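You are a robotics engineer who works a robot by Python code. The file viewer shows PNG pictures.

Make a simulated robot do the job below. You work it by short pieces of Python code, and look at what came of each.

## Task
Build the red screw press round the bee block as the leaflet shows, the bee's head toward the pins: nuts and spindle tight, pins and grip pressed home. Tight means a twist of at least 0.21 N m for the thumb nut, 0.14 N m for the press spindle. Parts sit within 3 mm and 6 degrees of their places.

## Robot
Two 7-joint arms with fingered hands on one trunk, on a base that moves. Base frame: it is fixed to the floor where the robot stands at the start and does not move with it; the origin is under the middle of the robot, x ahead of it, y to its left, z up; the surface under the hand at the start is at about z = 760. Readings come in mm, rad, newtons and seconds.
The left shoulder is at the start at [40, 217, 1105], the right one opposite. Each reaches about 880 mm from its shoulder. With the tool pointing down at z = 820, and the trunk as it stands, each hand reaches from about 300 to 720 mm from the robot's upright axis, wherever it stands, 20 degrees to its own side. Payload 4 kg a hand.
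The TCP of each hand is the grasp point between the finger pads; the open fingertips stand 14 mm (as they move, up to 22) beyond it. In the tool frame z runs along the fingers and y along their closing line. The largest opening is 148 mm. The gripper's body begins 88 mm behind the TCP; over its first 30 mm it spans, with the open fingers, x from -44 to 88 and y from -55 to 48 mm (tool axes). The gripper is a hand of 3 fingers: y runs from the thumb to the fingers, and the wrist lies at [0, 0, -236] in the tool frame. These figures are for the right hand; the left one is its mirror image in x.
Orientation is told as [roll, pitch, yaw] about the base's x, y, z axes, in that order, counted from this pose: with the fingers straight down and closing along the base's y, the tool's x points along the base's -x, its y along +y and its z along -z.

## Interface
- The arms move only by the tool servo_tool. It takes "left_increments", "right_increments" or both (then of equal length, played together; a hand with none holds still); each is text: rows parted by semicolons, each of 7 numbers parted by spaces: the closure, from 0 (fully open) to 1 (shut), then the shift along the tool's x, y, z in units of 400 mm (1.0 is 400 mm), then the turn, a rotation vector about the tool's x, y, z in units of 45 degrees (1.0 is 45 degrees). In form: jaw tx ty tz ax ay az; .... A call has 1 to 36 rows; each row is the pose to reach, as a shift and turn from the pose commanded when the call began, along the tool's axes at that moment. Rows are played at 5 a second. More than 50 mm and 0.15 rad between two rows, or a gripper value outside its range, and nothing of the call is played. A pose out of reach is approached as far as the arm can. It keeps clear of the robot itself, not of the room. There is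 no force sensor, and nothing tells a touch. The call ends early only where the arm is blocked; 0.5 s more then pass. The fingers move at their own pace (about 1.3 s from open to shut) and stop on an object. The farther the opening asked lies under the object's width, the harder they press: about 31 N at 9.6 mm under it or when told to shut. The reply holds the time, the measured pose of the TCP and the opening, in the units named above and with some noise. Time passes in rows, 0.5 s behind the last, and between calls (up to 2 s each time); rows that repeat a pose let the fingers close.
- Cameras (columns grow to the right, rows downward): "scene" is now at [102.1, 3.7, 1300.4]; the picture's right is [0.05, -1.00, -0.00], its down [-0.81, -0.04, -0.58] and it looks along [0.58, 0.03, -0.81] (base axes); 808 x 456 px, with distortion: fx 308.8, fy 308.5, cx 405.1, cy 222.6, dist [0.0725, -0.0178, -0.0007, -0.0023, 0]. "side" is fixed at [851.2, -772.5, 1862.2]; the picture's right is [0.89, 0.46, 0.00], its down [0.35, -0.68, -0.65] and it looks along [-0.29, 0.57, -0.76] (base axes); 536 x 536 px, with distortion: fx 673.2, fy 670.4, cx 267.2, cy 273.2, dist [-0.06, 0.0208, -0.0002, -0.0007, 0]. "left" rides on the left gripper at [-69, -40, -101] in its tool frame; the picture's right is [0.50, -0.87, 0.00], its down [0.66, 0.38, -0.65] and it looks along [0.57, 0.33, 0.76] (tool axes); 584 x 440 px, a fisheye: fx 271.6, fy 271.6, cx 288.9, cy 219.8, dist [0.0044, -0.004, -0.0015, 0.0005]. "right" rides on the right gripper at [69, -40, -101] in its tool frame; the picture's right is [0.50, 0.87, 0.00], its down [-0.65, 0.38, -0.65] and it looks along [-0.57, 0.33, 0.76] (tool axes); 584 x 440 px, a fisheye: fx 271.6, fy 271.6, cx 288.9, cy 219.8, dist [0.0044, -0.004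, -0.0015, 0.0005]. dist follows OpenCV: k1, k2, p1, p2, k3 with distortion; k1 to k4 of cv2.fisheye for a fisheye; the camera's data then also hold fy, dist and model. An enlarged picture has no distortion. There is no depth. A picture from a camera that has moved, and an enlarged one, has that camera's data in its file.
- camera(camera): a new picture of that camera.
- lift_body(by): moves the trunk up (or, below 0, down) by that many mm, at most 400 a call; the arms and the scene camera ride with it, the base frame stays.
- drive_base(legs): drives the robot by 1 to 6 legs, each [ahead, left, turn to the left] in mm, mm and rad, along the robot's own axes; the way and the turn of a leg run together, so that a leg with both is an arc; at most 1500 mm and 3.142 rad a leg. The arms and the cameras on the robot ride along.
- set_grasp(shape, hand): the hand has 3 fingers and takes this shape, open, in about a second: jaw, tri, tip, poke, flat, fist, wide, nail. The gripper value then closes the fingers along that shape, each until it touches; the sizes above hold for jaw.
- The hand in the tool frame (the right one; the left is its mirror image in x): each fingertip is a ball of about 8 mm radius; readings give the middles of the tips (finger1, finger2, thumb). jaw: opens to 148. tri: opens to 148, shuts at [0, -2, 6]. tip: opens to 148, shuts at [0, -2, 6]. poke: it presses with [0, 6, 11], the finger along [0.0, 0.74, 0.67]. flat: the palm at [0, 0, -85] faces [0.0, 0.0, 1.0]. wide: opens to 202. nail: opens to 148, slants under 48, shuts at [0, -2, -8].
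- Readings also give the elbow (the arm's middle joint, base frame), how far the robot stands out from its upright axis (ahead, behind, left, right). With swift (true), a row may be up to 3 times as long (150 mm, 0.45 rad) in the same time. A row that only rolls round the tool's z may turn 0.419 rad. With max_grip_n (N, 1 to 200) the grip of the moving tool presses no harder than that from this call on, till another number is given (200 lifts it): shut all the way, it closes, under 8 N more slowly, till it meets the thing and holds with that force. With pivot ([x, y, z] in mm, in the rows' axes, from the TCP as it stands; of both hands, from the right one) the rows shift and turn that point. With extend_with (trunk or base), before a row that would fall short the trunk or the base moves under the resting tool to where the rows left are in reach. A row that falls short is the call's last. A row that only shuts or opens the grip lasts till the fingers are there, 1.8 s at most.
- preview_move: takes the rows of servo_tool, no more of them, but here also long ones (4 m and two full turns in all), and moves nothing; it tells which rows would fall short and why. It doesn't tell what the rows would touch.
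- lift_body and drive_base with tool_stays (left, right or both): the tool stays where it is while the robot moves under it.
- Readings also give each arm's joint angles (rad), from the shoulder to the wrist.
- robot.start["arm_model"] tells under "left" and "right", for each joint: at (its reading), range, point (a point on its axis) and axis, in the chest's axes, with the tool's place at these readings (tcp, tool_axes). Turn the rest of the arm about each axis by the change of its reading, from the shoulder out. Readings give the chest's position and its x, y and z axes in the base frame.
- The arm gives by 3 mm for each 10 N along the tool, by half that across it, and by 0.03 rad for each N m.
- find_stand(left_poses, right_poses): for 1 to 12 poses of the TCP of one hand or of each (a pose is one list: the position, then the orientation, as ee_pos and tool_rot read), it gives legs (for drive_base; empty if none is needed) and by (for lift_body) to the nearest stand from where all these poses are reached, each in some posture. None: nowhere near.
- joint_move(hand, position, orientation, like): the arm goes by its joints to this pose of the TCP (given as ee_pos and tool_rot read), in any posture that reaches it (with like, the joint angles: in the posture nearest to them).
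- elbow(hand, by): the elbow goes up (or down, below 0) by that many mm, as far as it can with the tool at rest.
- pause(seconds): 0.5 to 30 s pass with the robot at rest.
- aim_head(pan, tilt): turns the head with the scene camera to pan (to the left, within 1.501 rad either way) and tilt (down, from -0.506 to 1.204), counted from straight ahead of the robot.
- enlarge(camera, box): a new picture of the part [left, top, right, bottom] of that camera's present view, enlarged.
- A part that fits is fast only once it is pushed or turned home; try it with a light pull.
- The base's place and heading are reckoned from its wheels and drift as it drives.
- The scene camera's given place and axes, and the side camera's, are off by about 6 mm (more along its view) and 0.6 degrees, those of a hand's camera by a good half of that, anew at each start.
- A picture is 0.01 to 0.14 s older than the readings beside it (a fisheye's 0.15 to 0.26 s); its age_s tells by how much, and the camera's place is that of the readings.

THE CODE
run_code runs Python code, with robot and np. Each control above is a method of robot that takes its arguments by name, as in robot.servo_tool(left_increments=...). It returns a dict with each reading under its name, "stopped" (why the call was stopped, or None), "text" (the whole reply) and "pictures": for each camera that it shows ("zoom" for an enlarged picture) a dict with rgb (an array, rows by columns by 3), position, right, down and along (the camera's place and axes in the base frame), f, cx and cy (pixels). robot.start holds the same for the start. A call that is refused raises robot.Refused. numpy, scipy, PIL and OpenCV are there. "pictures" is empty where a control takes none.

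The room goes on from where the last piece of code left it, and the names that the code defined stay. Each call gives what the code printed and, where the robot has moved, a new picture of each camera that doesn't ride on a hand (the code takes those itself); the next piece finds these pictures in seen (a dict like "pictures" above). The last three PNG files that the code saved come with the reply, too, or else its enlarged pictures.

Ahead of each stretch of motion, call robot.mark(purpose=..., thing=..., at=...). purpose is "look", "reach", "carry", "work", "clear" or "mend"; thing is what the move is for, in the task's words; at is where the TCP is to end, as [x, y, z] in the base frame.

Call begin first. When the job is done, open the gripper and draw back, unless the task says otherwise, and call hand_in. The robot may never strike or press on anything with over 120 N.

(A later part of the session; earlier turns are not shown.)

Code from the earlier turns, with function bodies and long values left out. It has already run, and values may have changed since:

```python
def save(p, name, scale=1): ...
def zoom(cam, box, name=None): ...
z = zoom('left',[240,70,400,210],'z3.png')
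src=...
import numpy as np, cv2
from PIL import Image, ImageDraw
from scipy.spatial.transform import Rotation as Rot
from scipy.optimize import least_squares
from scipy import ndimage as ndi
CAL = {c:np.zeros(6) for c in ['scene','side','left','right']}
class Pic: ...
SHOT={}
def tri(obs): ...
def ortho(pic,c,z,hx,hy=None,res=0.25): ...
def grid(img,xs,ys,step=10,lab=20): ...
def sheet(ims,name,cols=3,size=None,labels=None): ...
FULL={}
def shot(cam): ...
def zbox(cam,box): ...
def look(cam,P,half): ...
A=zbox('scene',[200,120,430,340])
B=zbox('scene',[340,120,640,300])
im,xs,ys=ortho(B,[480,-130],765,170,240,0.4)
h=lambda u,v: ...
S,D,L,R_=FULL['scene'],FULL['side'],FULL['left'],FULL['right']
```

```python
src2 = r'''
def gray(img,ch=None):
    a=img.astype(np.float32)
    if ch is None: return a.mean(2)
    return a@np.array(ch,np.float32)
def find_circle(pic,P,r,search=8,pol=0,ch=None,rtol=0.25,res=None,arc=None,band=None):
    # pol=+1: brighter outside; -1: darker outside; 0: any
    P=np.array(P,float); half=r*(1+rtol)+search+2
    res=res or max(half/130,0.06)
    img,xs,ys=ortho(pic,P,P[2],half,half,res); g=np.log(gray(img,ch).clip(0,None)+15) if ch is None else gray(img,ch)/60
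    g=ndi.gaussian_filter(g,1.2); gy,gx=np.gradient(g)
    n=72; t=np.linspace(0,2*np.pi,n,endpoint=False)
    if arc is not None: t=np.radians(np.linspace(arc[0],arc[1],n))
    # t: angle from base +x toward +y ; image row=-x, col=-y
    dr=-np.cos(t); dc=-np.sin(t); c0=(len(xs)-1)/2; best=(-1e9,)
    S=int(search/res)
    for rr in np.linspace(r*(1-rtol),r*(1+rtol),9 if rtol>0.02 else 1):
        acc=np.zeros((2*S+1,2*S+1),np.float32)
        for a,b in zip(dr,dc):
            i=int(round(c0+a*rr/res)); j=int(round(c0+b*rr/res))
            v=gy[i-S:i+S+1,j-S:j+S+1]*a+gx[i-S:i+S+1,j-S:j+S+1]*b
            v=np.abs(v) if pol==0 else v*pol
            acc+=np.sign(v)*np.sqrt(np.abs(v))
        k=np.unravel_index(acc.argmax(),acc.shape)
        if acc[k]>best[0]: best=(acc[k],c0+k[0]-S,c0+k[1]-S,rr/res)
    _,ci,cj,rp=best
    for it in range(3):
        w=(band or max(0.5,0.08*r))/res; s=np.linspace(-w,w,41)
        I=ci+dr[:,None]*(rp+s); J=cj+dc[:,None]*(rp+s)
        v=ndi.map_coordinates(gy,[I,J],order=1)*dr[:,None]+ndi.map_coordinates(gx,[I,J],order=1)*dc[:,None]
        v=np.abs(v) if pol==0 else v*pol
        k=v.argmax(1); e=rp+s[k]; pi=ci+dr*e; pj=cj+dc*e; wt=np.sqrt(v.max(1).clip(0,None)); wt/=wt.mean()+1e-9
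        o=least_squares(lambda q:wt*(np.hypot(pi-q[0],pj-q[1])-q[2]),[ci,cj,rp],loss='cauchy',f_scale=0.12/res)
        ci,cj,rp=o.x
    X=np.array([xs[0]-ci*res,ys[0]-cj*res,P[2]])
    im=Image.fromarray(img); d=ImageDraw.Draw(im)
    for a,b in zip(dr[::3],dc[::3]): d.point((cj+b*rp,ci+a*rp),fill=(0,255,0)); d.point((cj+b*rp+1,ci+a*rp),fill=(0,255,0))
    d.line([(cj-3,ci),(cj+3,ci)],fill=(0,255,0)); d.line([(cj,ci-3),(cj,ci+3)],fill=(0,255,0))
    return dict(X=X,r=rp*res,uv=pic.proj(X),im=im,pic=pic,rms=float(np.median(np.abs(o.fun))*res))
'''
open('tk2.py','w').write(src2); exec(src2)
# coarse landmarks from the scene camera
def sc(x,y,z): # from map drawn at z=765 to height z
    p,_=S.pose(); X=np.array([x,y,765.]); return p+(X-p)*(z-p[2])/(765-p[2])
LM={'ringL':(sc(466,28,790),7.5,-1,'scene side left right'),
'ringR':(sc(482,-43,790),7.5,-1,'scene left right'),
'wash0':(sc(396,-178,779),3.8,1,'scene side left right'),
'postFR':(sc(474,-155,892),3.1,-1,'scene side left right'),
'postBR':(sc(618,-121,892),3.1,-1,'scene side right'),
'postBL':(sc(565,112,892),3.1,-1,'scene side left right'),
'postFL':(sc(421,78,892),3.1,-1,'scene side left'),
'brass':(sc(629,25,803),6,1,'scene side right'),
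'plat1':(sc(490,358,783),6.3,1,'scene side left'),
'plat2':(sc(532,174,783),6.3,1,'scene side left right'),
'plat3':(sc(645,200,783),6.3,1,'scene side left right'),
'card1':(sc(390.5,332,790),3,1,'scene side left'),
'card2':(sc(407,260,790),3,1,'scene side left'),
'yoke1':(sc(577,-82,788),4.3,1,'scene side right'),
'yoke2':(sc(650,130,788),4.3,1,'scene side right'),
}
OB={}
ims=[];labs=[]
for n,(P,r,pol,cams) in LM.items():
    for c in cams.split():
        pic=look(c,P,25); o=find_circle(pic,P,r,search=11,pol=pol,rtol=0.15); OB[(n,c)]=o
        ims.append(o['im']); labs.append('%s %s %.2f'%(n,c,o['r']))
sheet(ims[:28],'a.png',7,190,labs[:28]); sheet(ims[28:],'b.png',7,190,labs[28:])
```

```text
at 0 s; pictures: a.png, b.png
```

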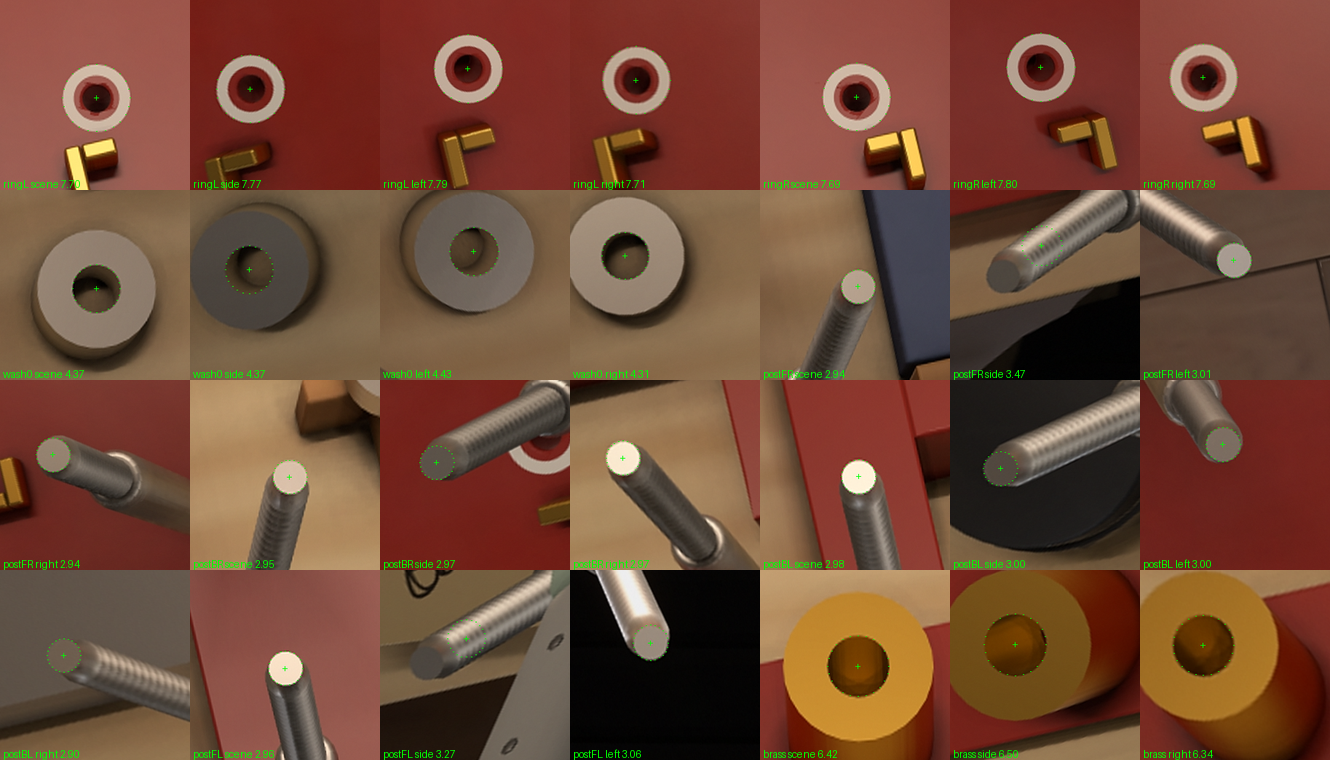

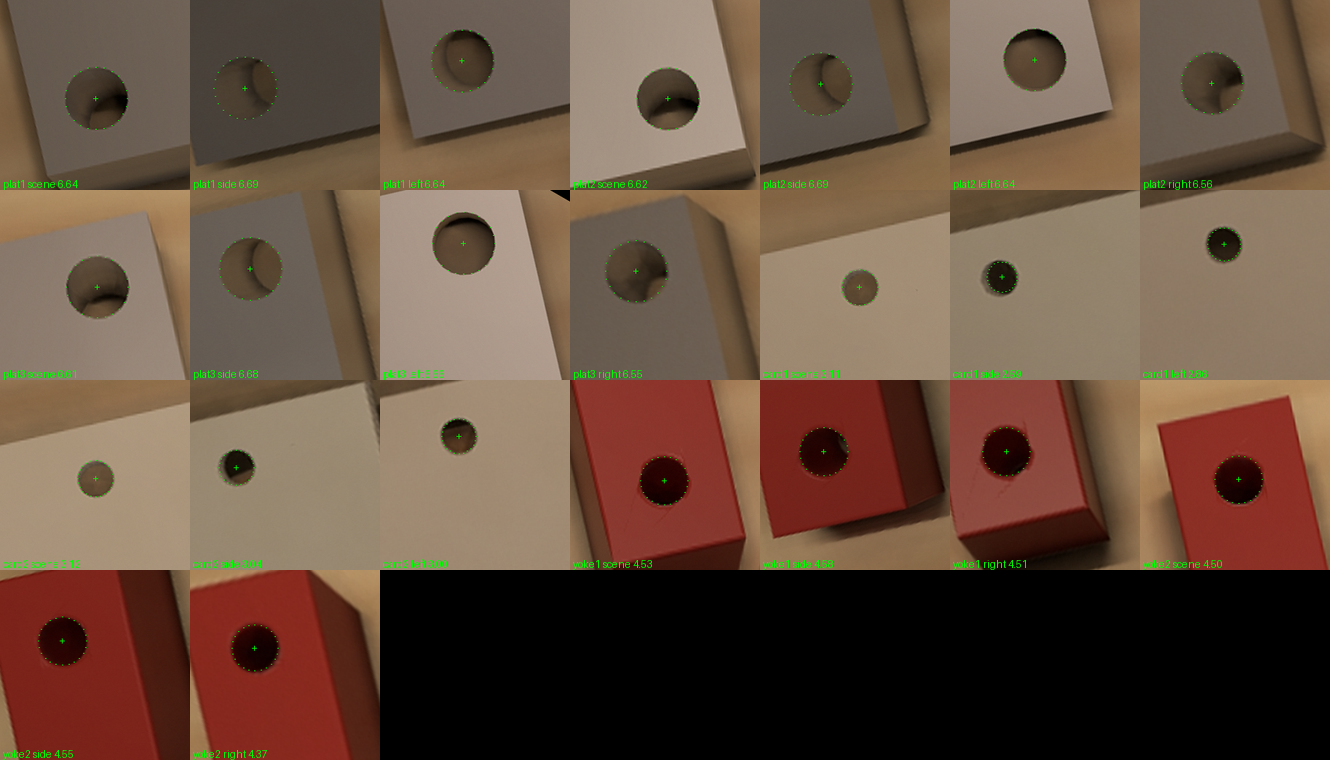

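```python
src3 = r'''
OBS=[]  # (name, pic, uv, sigma_mm)
PTS={}
LEVEL=[]
TOOLOBS=[] # extra residual functions of CAL
def bundle(verbose=True,shot_t=0.35,shot_r=0.0012):
    cams=list(CAL); names=sorted({o[0] for o in OBS}); keys=sorted({o[1].key for o in OBS})
    k0=6*len(cams); k1=k0+3*len(names)
    ni={n:i for i,n in enumerate(names)}; ki={k:i for i,k in enumerate(keys)}; ci={c:i for i,c in enumerate(cams)}
    oc=np.array([ci[o[1].cam] for o in OBS]); on=np.array([ni[o[0]] for o in OBS]); ok=np.array([ki[o[1].key] for o in OBS])
    P0=np.array([o[1].p0 for o in OBS]); R0=np.array([o[1].R0 for o in OBS]); dq=np.array([o[1].dirq(o[2]) for o in OBS]); sg=np.array([o[3] for o in OBS])
    sc=np.array([[4,4,7,.007,.007,.007] if c in('scene','side') else [2.2,2.2,3,.004,.004,.004] for c in cams])
    ss=np.array([[.01,.01,.01,1e-5,1e-5,1e-5] if k[0]=='side' else [shot_t]*3+[shot_r]*3 for k in keys])
    def parts(x): return x[:k0].reshape(-1,6)*sc, x[k0:k1].reshape(-1,3), x[k1:].reshape(-1,6)*ss
    def geo(x):
        C,X,E=parts(x)
        p=P0+np.einsum('nij,nj->ni',R0,C[oc,:3])+E[ok,:3]
        d=np.einsum('nij,nj->ni',R0,Rot.from_rotvec(C[oc,3:]).apply(dq)); d=Rot.from_rotvec(E[ok,3:]).apply(d)
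        v=X[on]-p; return v-d*np.sum(v*d,1)[:,None]
    def fun(x):
        C,X,E=parts(x); e=geo(x)/sg[:,None]
        nn=np.linalg.norm(e,axis=1); e=e*(np.sqrt(2*9*(np.sqrt(1+nn**2/9)-1))/np.maximum(nn,1e-9))[:,None]
        r=[e.ravel(),x[:k0],x[k1:]]
        for g in LEVEL:
            z=np.array([X[ni[n],2] for n in g if n in ni]); r.append((z-z.mean())/0.1)
        for f in TOOLOBS: r.append(np.atleast_1d(f({c:C[ci[c]] for c in cams},{n:X[ni[n]] for n in names})))
        return np.concatenate(r)
    X0=[PTS[n] if n in PTS else tri([(o[1],o[2]) for o in OBS if o[0]==n])[0] for n in names]
    x0=np.concatenate([(np.array([CAL[c] for c in cams])/sc).ravel(),np.ravel(X0),(np.array([SHOT.get(k,np.zeros(6)) for k in keys])/ss).ravel()])
    o=least_squares(fun,x0,method='lm')
    C,X,E=parts(o.x); cov=np.linalg.pinv(o.jac.T@o.jac); sd=np.sqrt(np.diag(cov))
    for c in cams: CAL[c]=C[ci[c]]
    for n in names: PTS[n]=X[ni[n]]
    for k in keys: SHOT[k]=E[ki[k]]
    e=np.linalg.norm(geo(o.x),axis=1)
    if verbose:
        for c in cams: print(c,CAL[c][:3].round(2),np.degrees(CAL[c][3:]).round(2),'sd',(sd[:k0].reshape(-1,6)*sc)[ci[c],:3].round(2),np.degrees((sd[:k0].reshape(-1,6)*sc)[ci[c],3:]).round(2))
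        if verbose is True:
          for n in names: print('%-8s'%n,PTS[n].round(2),sd[k0:k1].reshape(-1,3)[ni[n]].round(2),' '.join('%s%.2f'%(OBS[i][1].cam[:2],e[i]) for i in np.where(on==ni[n])[0]))
        print('rms',np.sqrt((e**2).mean()).round(3),'shots rms',np.sqrt((E[:,:3]**2).mean()).round(2),np.sqrt((E[:,3:]**2).mean()).round(5))
    return e
'''
open('tk3.py','w').write(src3); exec(src3)
for k,o in OB.items():
    if k in [('postFR','side'),('postFL','side'),('card1','side')]: continue
    OBS.append((k[0],o['pic'],o['uv'],0.12))
LEVEL+= [['postFR','postBR','postBL','postFL'],['ringL','ringR'],['plat1','plat2','plat3'],['yoke1','yoke2']]
e=bundle()
```

```text
scene [-6.27 -0.3   4.06] [ 0.31  0.11 -0.13] sd [1.71 1.9  2.16] [0.09 0.11 0.12]
side [-0.06 -4.4  -0.76] [-0.33  0.06 -0.1 ] sd [2.32 1.87 4.99] [0.05 0.09 0.1 ]
left [ 0.37 -0.16  4.24] [-0.12 -0.06 -0.21] sd [1.83 1.62 1.75] [0.1  0.11 0.11]
right [-3.51  0.65 -1.89] [0.2  0.01 0.27] sd [1.55 1.65 1.76] [0.09 0.11 0.11]
brass    [598.2   28.3  800.82] [1.76 1.58 2.45] sc0.01 si0.01 ri0.02
card1    [381.32 320.79 787.97] [1.9  2.28 2.51] sc0.02 le0.02
card2    [396.98 253.1  788.07] [1.82 2.05 2.51] sc0.03 si0.03 le0.02
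plat1    [481.24 351.2  780.96] [1.91 2.39 2.53] sc0.01 si0.01 le0.03
plat2    [522.48 173.22 780.96] [1.76 1.83 2.52] sc0.00 si0.01 le0.00 ri0.01
plat3    [632.73 198.79 780.97] [1.94 1.94 2.53] sc0.01 si0.01 le0.01 ri0.01
postBL   [458.93  91.16 891.15] [1.64 1.62 2.16] sc0.03 si0.01 le0.01 ri0.04
postBR   [500.14 -86.75 891.13] [1.59 1.48 2.16] sc0.01 si0.02 ri0.01
postFL   [348.65  65.62 891.15] [1.7  1.58 2.17] sc0.02 le0.02
postFR   [ 389.93 -112.3   891.14] [1.59 1.49 2.16] sc0.01 le0.01 ri0.01
ringL    [453.35  31.83 788.97] [1.64 1.54 2.49] sc0.00 si0.02 le0.01 ri0.02
ringR    [469.04 -35.87 788.96] [1.62 1.49 2.49] sc0.00 le0.01 ri0.01
wash0    [ 393.55 -168.65  776.96] [1.63 1.57 2.53] sc0.02 si0.03 le0.02 ri0.02
yoke1    [563.15 -73.25 784.98] [1.68 1.51 2.5 ] sc0.01 si0.02 ri0.02
yoke2    [633.26 129.85 784.98] [1.89 1.77 2.51] sc0.02 si0.01 ri0.01
rms 0.018 shots rms 0.03 0.0002
at 0 s; pictures: none, as the robot has not moved
```

```python
def show(P,half,cams,name,size=450,cols=4):
    pics=[look(c,P,half) for c in cams]
    ims=[]
    for p in pics:
        uv=p.proj(P); d=np.linalg.norm(np.array(P)-p.pose()[0]); 
        e=max(np.abs(p.proj(np.array(P)+half*p.R0[:,0])-uv).max(),np.abs(p.proj(np.array(P)+half*p.R0[:,1])-uv).max())
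        ims.append(Image.fromarray(p.rgb).transform((size,size),Image.EXTENT,(uv[0]-e,uv[1]-e,uv[0]+e,uv[1]+e),Image.BICUBIC))
    if name: sheet(ims,name,cols,None,cams)
    return pics,ims
S,D,L,R_=FULL['scene'],FULL['side'],FULL['left'],FULL['right']
_,i1=show([435,-205,795],45,['scene','side','right','left'],'a.png',600,2)
_,i2=show([500,-290,810],60,['scene','side','right'],'b.png',600,2)
_,i3=show([340,290,785],80,['scene','side','left','right'],'c.png',600,2)
```

```text
at 0 s; pictures: a.png, b.png, c.png
```

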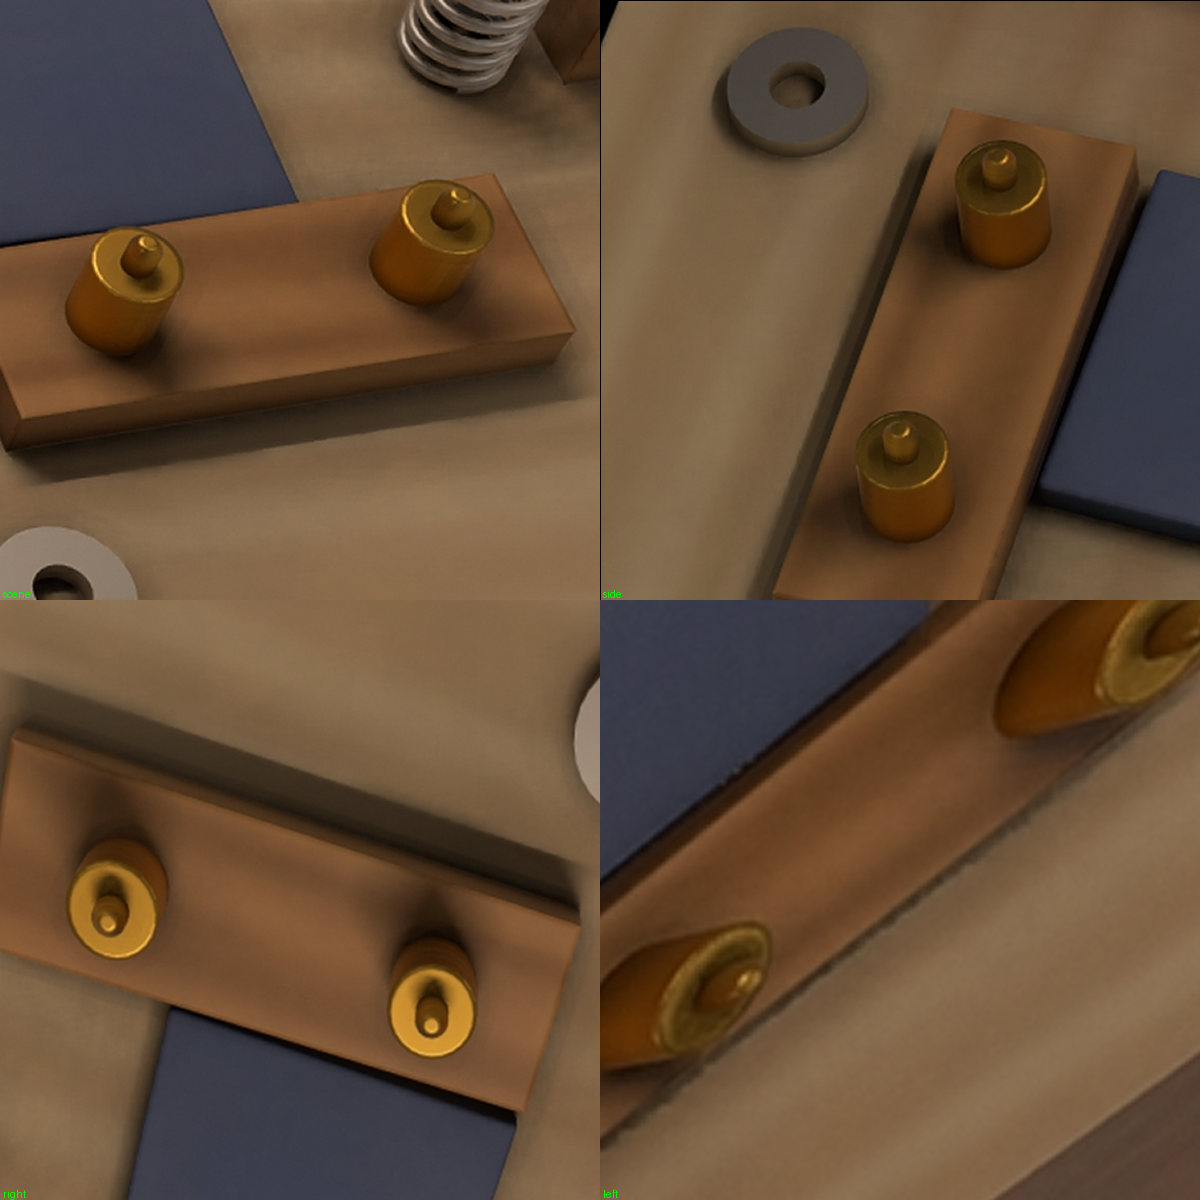

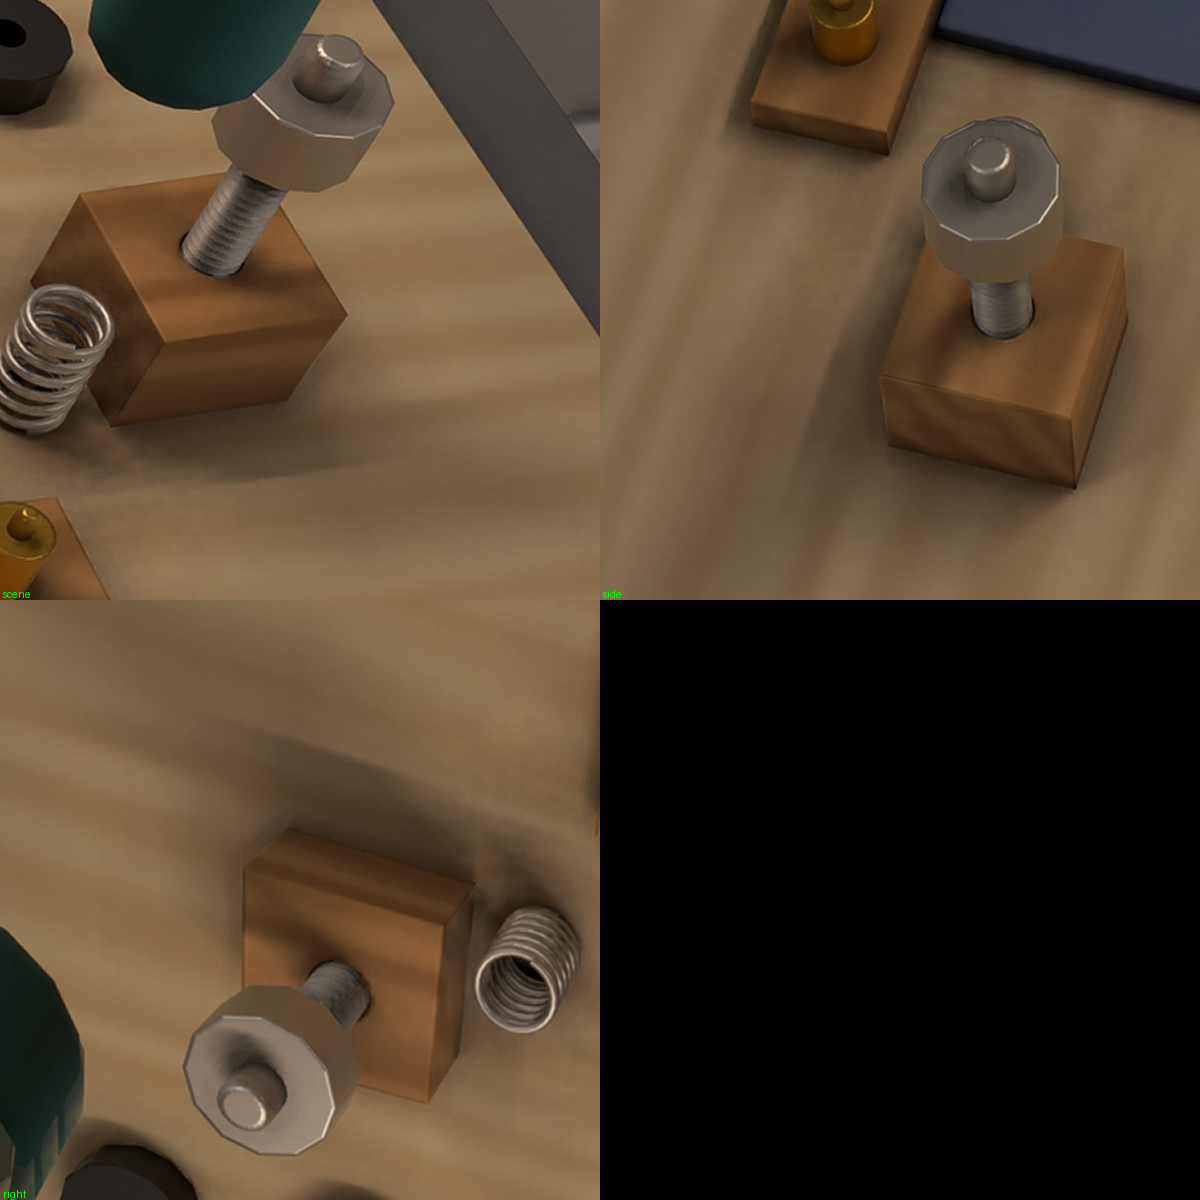

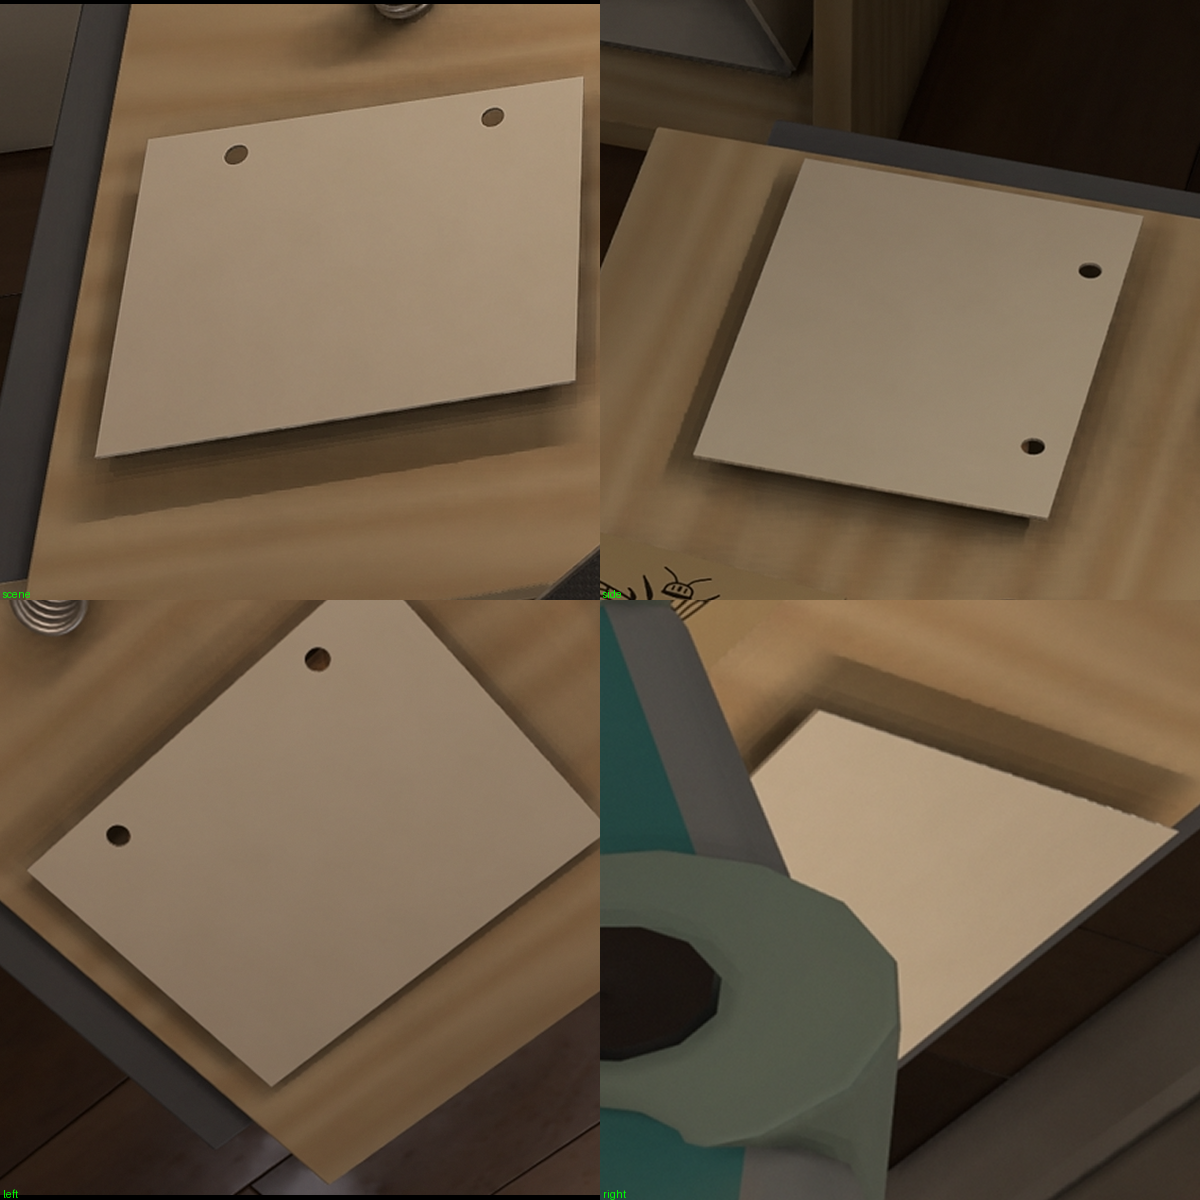

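```python
def mcircle(P,r,cams,search=4,pol=0,rtol=0.12,ch=None,pics=None,arc=None,band=None):
    P=np.array(P,float); pics=pics or [look(c,P,r+search+6) for c in cams]
    for it in range(2):
        os_=[find_circle(p,P,r,search=search if it==0 else 1.5,pol=pol,rtol=rtol,ch=ch,arc=arc,band=band) for p in pics]
        if len(pics)>1: P,e=tri([(o['pic'],o['uv']) for o in os_])
        else: P,e=os_[0]['X'],[0]
        r=np.median([o['r'] for o in os_]); rtol=0.05
    return dict(X=P,r=r,e=e,os=os_)
def sc2(x,y,z):
    # map coordinates were drawn with the uncalibrated scene camera at z=765
    uv=S.proj(np.array([x,y,765.]),pose=(S.p0,S.R0)); return S.onz(uv,z)
todo={'pin1':(sc2(456,-198,801),7,'scene side right',0),'pin2':(sc2(468,-249,801),7,'scene side right',0),
'nut1':(sc2(582,-162,789),4,'scene side right',1),'nut2':(sc2(595,-218,789),4,'scene side right',1),'nut3':(sc2(608,-274,789),4,'scene side right',1),
'boss':(sc2(586,290,797),14,'scene side left right',0),'bosshole':(sc2(586,290,797),7,'scene side left right',0),
'brassO':(PTS['brass'],15.5,'scene side right',0),'wash0O':(PTS['wash0'],10.7,'scene side right left',0),
'grip':(sc2(436,182,791),24.5,'scene side left',0),
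}
M={}; ims=[];labs=[]
for n,(P,r,cams,pol) in todo.items():
    m=mcircle(P,r,cams.split(),pol=pol); M[n]=m; print(n,m['X'].round(2),round(m['r'],2),m['e'])
    for o in m['os']: ims.append(o['im']); labs.append(n+' '+o['pic'].cam)
sheet(ims,'a.png',7,190,labs)
```

```text
pin1 [ 438.28 -180.4   797.77] 6.42 [0.15, 0.19, 0.22]
pin2 [ 449.45 -228.82  797.93] 6.6 [0.04, 0.16, 0.19]
nut1 [ 568.9  -150.28  784.93] 4.24 [0.02, 0.03, 0.03]
nut2 [ 581.46 -204.42  784.92] 4.25 [0.01, 0.03, 0.03]
nut3 [ 594.02 -258.56  784.91] 4.26 [0.01, 0.04, 0.03]
boss [556.99 274.97 800.77] 13.89 [0.0, 0.02, 0.01, 0.02]
bosshole [556.97 274.98 800.8 ] 6.86 [0.01, 0.01, 0.01, 0.01]
brassO [598.17  28.31 800.78] 15.85 [0.01, 0.01, 0.01]
wash0O [ 393.63 -168.66  776.82] 10.93 [0.06, 0.2, 0.05, 0.13]
grip [426.31 178.89 787.24] 24.55 [0.15, 0.35, 0.42]
at 0 s; pictures: a.png
```

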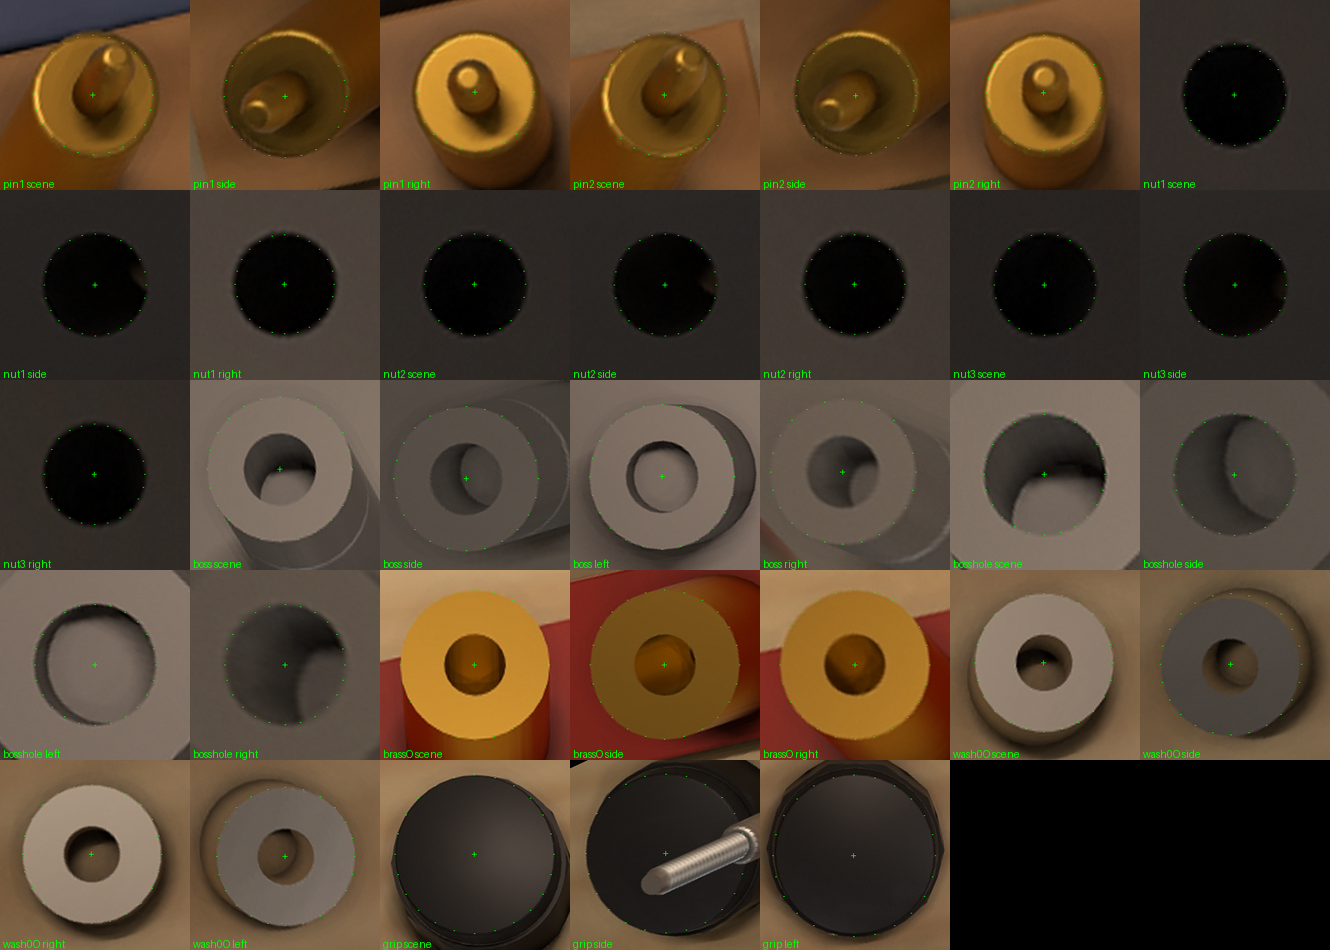

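```python
def scale_prior(C,X):
    return np.array([np.linalg.norm(X['postBL']-X['postBR'])-184,np.linalg.norm(X['postFL']-X['postFR'])-184])/0.15
TOOLOBS.append(scale_prior)
for n in ['nut1','nut2','nut3','boss']:
    for o in M[n]['os']: OBS.append((n,o['pic'],o['uv'],0.12))
e=bundle()
for a,b in [('postBL','postFL'),('ringL','ringR'),('nut1','nut2'),('plat1','plat2'),('plat2','plat3'),('card1','card2')]: print(a,b,np.linalg.norm(PTS[a]-PTS[b]))
_,i1=show([650,-200,785],75,['scene','side','right'],'a.png',640,2)
_,i2=show([360,150,785],75,['scene','side','left'],'b.png',640,2)
_,i3=show([424,-10,790],60,['scene','side','left','right'],'c.png',640,2)
```

```text
scene [-6.95  1.31  1.96] [ 0.31  0.12 -0.13] sd [1.66 1.64 1.73] [0.09 0.11 0.12]
side [ 0.13 -3.09 -8.24] [-0.33  0.06 -0.09] sd [2.31 1.67 1.98] [0.05 0.09 0.1 ]
left [-1.38  0.13  4.07] [-0.12 -0.06 -0.2 ] sd [1.48 1.61 1.74] [0.1  0.11 0.11]
right [-4.16 -0.46 -2.57] [0.2  0.01 0.28] sd [1.5  1.5  1.71] [0.08 0.11 0.11]
boss     [557.69 277.35 797.93] [1.82 1.54 1.74] sc0.00 si0.02 le0.01 ri0.01
brass    [599.2   28.9  797.98] [1.64 1.53 1.72] sc0.00 si0.02 ri0.02
card1    [380.77 323.52 785.03] [1.87 1.53 1.75] sc0.03 le0.03
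card2    [396.54 255.33 785.12] [1.8  1.51 1.74] sc0.03 si0.03 le0.02
nut1     [ 569.68 -150.97  781.98] [1.61 1.51 1.73] sc0.01 si0.01 ri0.02
nut2     [ 582.32 -205.5   781.97] [1.62 1.52 1.73] sc0.01 si0.01 ri0.01
nut3     [ 594.97 -260.04  781.97] [1.63 1.54 1.73] sc0.00 si0.02 ri0.01
plat1    [481.41 354.13 777.97] [1.91 1.54 1.74] sc0.01 si0.02 le0.03
plat2    [522.93 174.87 777.97] [1.73 1.51 1.73] sc0.01 si0.01 le0.00 ri0.01
plat3    [633.98 200.62 777.98] [1.77 1.56 1.74] sc0.00 si0.01 le0.00 ri0.02
postBL   [458.93  92.24 888.96] [1.63 1.47 1.7 ] sc0.03 si0.01 le0.01 ri0.04
postBR   [500.44 -86.98 888.95] [1.57 1.47 1.7 ] sc0.01 si0.01 ri0.02
postFL   [347.84  66.52 888.97] [1.62 1.48 1.7 ] sc0.02 le0.02
postFR   [ 389.42 -112.71  888.95] [1.56 1.47 1.7 ] sc0.01 le0.01 ri0.01
ringL    [453.3   32.46 786.04] [1.63 1.48 1.72] sc0.00 si0.01 le0.00 ri0.01
ringR    [469.1  -35.73 786.04] [1.61 1.48 1.72] sc0.00 le0.01 ri0.01
wash0    [ 393.06 -169.47  773.94] [1.6  1.49 1.73] sc0.02 si0.04 le0.02 ri0.02
yoke1    [563.89 -73.38 782.02] [1.61 1.51 1.73] sc0.01 si0.01 ri0.01
yoke2    [634.52 131.18 782.02] [1.71 1.56 1.73] sc0.02 si0.01 ri0.01
rms 0.016 shots rms 0.04 0.0002
postBL postFL 114.0213416609564
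ringL ringR 69.99977548592605
nut1 nut2 55.976763069043386
plat1 plat2 184.00739118726997
plat2 plat3 113.9983181074683
card1 card2 69.98291514975153
at 0 s; pictures: a.png, b.png, c.png
```

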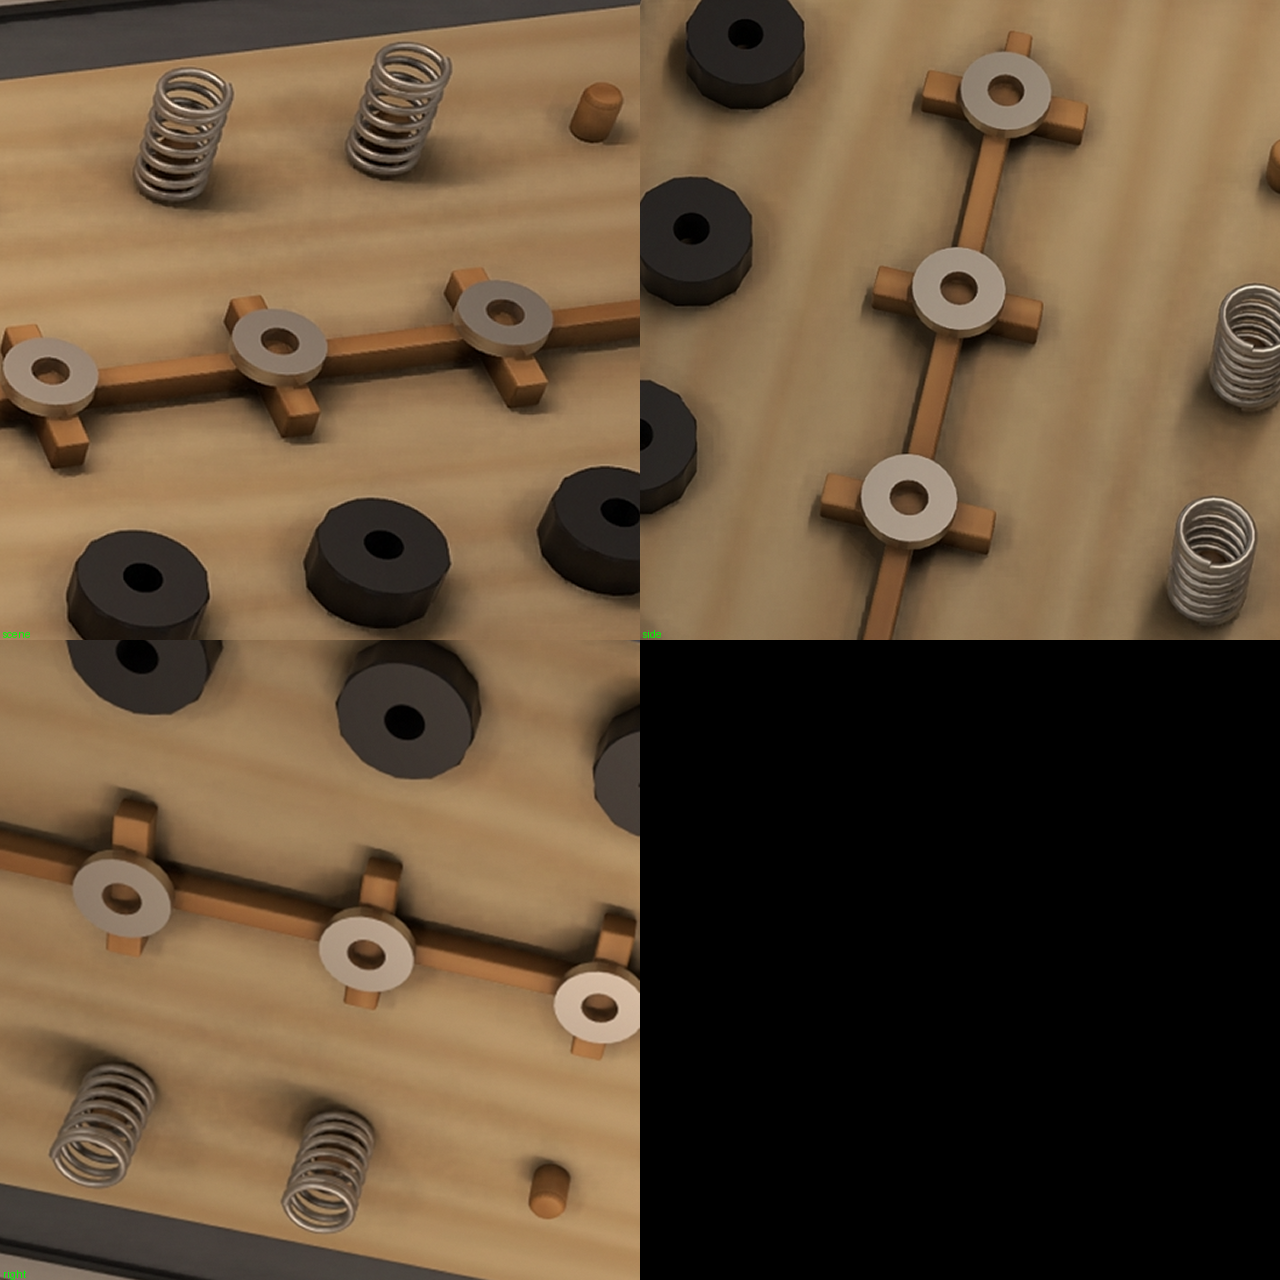

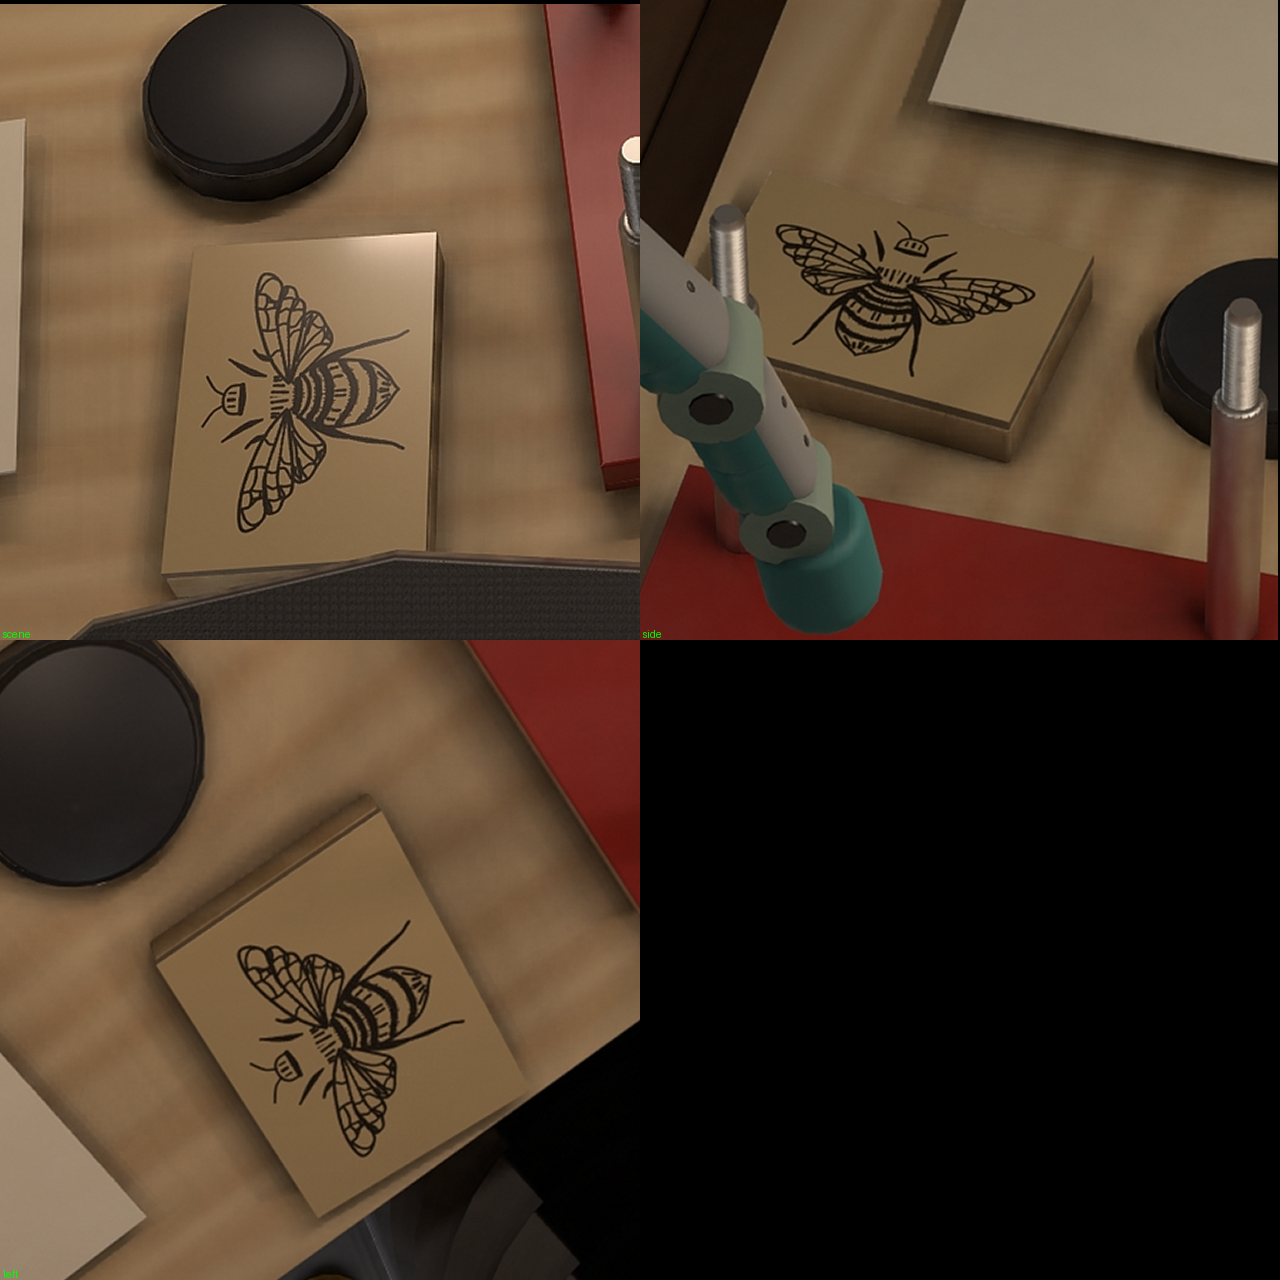

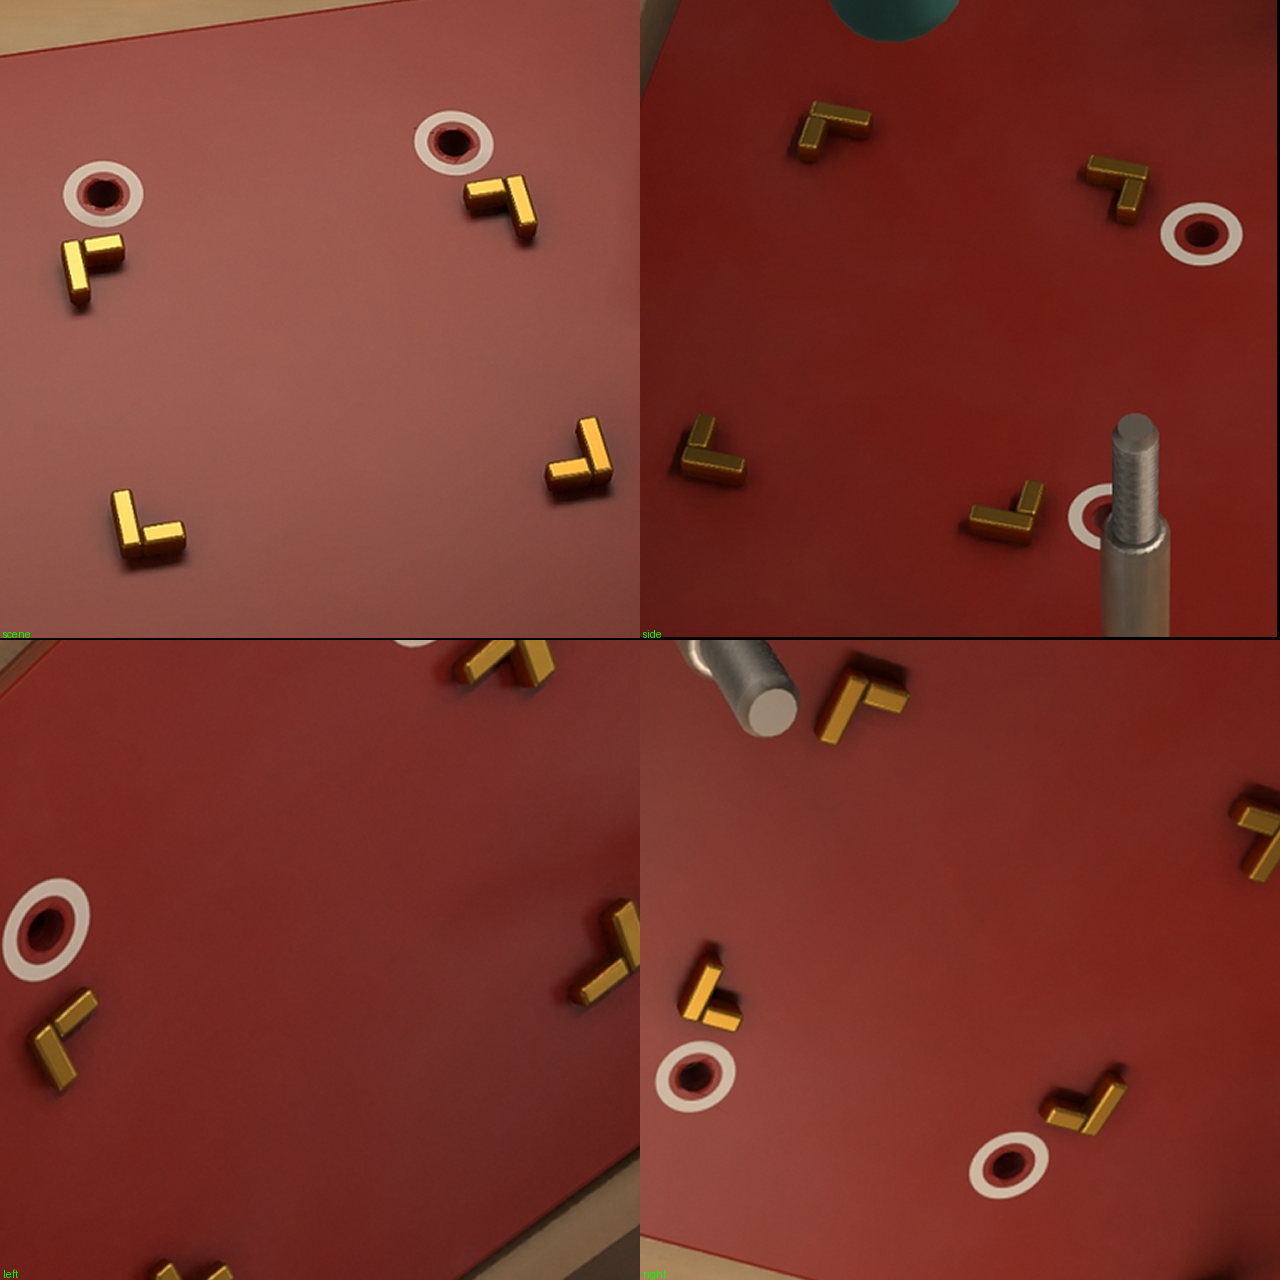

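```python
src4=r'''
def frame():
    global PC,TH,U,V
    PC=np.mean([PTS[n] for n in ['postBL','postBR','postFL','postFR']],0); 
    v=PTS['postBL']-PTS['postBR']+PTS['postFL']-PTS['postFR']; TH=np.arctan2(-v[0],v[1])
    U=np.array([np.cos(TH),np.sin(TH),0]); V=np.array([-np.sin(TH),np.cos(TH),0])
def W(u,v,z):  # press frame -> base frame; z is the height above the board
    return np.array([PC[0],PC[1],PC[2]-119.0])+u*U+v*V+np.array([0,0,z])
def PF(P):
    d=np.asarray(P)-np.array([PC[0],PC[1],PC[2]-119.0]); return np.stack([d@U,d@V,d[...,2]],-1)
def portho(pic,c,hu,hv=None,res=0.2,step=5,lab=10,g=True):
    hv=hv or hu
    xs=c[0]+np.arange(hu,-hu-1e-6,-res); ys=c[1]+np.arange(hv,-hv-1e-6,-res)
    X,Y=np.meshgrid(xs,ys,indexing='ij'); P=W(0,0,c[2])+X[...,None]*U+Y[...,None]*V
    uv=pic.proj(P).astype(np.float32); img=cv2.remap(pic.rgb,uv[...,0],uv[...,1],cv2.INTER_CUBIC)
    return grid(img,xs,ys,step,lab) if g else Image.fromarray(img)
def fit_rect(pics,c,a,b,ang,z,fitz=True,w=2.5,sides=(0,1,2,3),frac=0.8,fixdim=False):
    # c base xy, a,b = full sizes along ang and ang+90; returns x,y,ang,a,b,z
    q=np.array([c[0],c[1],ang,a,b,z],float)
    def edge(q,k,t):
        e1=np.array([np.cos(q[2]),np.sin(q[2]),0]); e2=np.array([-e1[1],e1[0],0])
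        n,tt,h,l=[(e1,e2,q[3],q[4]),(e2,e1,q[4],q[3]),(-e1,e2,q[3],q[4]),(-e2,e1,q[4],q[3])][k]
        return np.array([q[0],q[1],q[5]])+n*h/2+np.outer(t,tt)*l/2,n
    for ww in [w,w/2,0.6]:
        data=[]
        for pic in pics:
            g=ndi.gaussian_filter(pic.rgb.astype(np.float32),(0.8,0.8,0))
            for k in sides:
                P,n=edge(q,k,np.linspace(-frac,frac,30)); s=np.arange(-ww,ww,0.04)
                Q=P[:,None]+s[None,:,None]*n; uv=pic.proj(Q)
                prof=np.stack([ndi.map_coordinates(g[...,i],[uv[...,1],uv[...,0]],order=1) for i in range(3)],-1)
                d=np.linalg.norm(np.gradient(ndi.gaussian_filter1d(prof,2,axis=1),axis=1),axis=2); j=d.argmax(1)
                H,W_=g.shape[:2]; ok=(uv[:,0,0]>0)&(uv[:,0,0]<W_)&(uv[:,0,1]>0)&(uv[:,0,1]<H)&(d.max(1)>0.15)
                if ok.sum(): data.append((pic,k,pic.ray(uv[np.arange(30),j][ok])))
        q0=q.copy()
        def res(q):
            r=[]
            for pic,k,(p,d) in data:
                X=p+d*((q[5]-p[2])/d[:,2])[:,None]; P,n=edge(q,k,np.zeros(1)); r.append((X-P[0])@n)
            r.append([(q[5]-z)*(0.01 if fitz else 100)]); r.append((q[3:5]-[a,b])*(100 if fixdim else 0.01))
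            return np.concatenate(r)
        o=least_squares(res,q,loss='cauchy',f_scale=0.12); q=o.x
    return q,float(np.median(np.abs(o.fun)))
def draw(pic,curves,col=(0,255,0),im=None,dots=False):
    im=im or Image.fromarray(pic.rgb.copy()); d=ImageDraw.Draw(im)
    for c in curves:
        uv=pic.proj(np.array(c))
        if dots:
            for p in uv: d.point(tuple(p),fill=col)
        else: d.line([tuple(p) for p in uv],fill=col)
    return im
def rectpts(q,n=1):
    e1=np.array([np.cos(q[2]),np.sin(q[2]),0]); e2=np.array([-e1[1],e1[0],0]); c=np.array([q[0],q[1],q[5]])
    return [c+e1*q[3]/2*i+e2*q[4]/2*j for i,j in [(1,1),(1,-1),(-1,-1),(-1,1),(1,1)]]
def circ(c,r,n=48):
    t=np.linspace(0,2*np.pi,n+1); return np.asarray(c)+r*np.stack([np.cos(t),np.sin(t),0*t],-1)
'''
open('tk4.py','w').write(src4); exec(src4); frame()
print(PC,np.degrees(TH))
for n in PTS: print(n,PF(PTS[n]).round(2))
ims=[portho(look(c,W(0,0,20),70),(0,0,20),55,55,0.17) for c in ['scene','right']]; sheet(ims,'a.png',2)
ims=[portho(look(c,W(-40,165,16),60),(-40,165,16),55,55,0.17) for c in ['side','left']]; sheet(ims,'b.png',2)
ims=[portho(look(c,W(30,-195,5),65),(30,-195,5),55,55,0.17) for c in ['side','right']]; sheet(ims,'c.png',2)
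```

```text
[424.157  -10.2318 888.9541] 13.050165395204967
brass [179.36  -1.4   28.02]
card1 [ 33.09 334.93  15.08]
card2 [ 33.06 264.94  15.17]
plat1 [138.05 342.03   8.01]
plat2 [138.02 158.02   8.01]
plat3 [252.02 158.03   8.03]
postBL [ 57.01  91.98 119.  ]
postBR [ 56.98 -91.99 118.99]
postFL [-57.01  92.   119.01]
postFR [-56.98 -91.98 118.99]
ringL [38.03 35.01 16.08]
ringR [ 38.02 -34.99  16.08]
wash0 [ -66.25 -148.1     3.99]
yoke1 [121.87 -93.07  12.07]
yoke2 [236.86  90.26  12.07]
boss [195.02 250.    27.98]
nut1 [ 109.98 -169.96   12.02]
nut2 [ 109.99 -225.94   12.02]
nut3 [ 109.99 -281.93   12.01]
at 0 s; pictures: a.png, b.png, c.png
```

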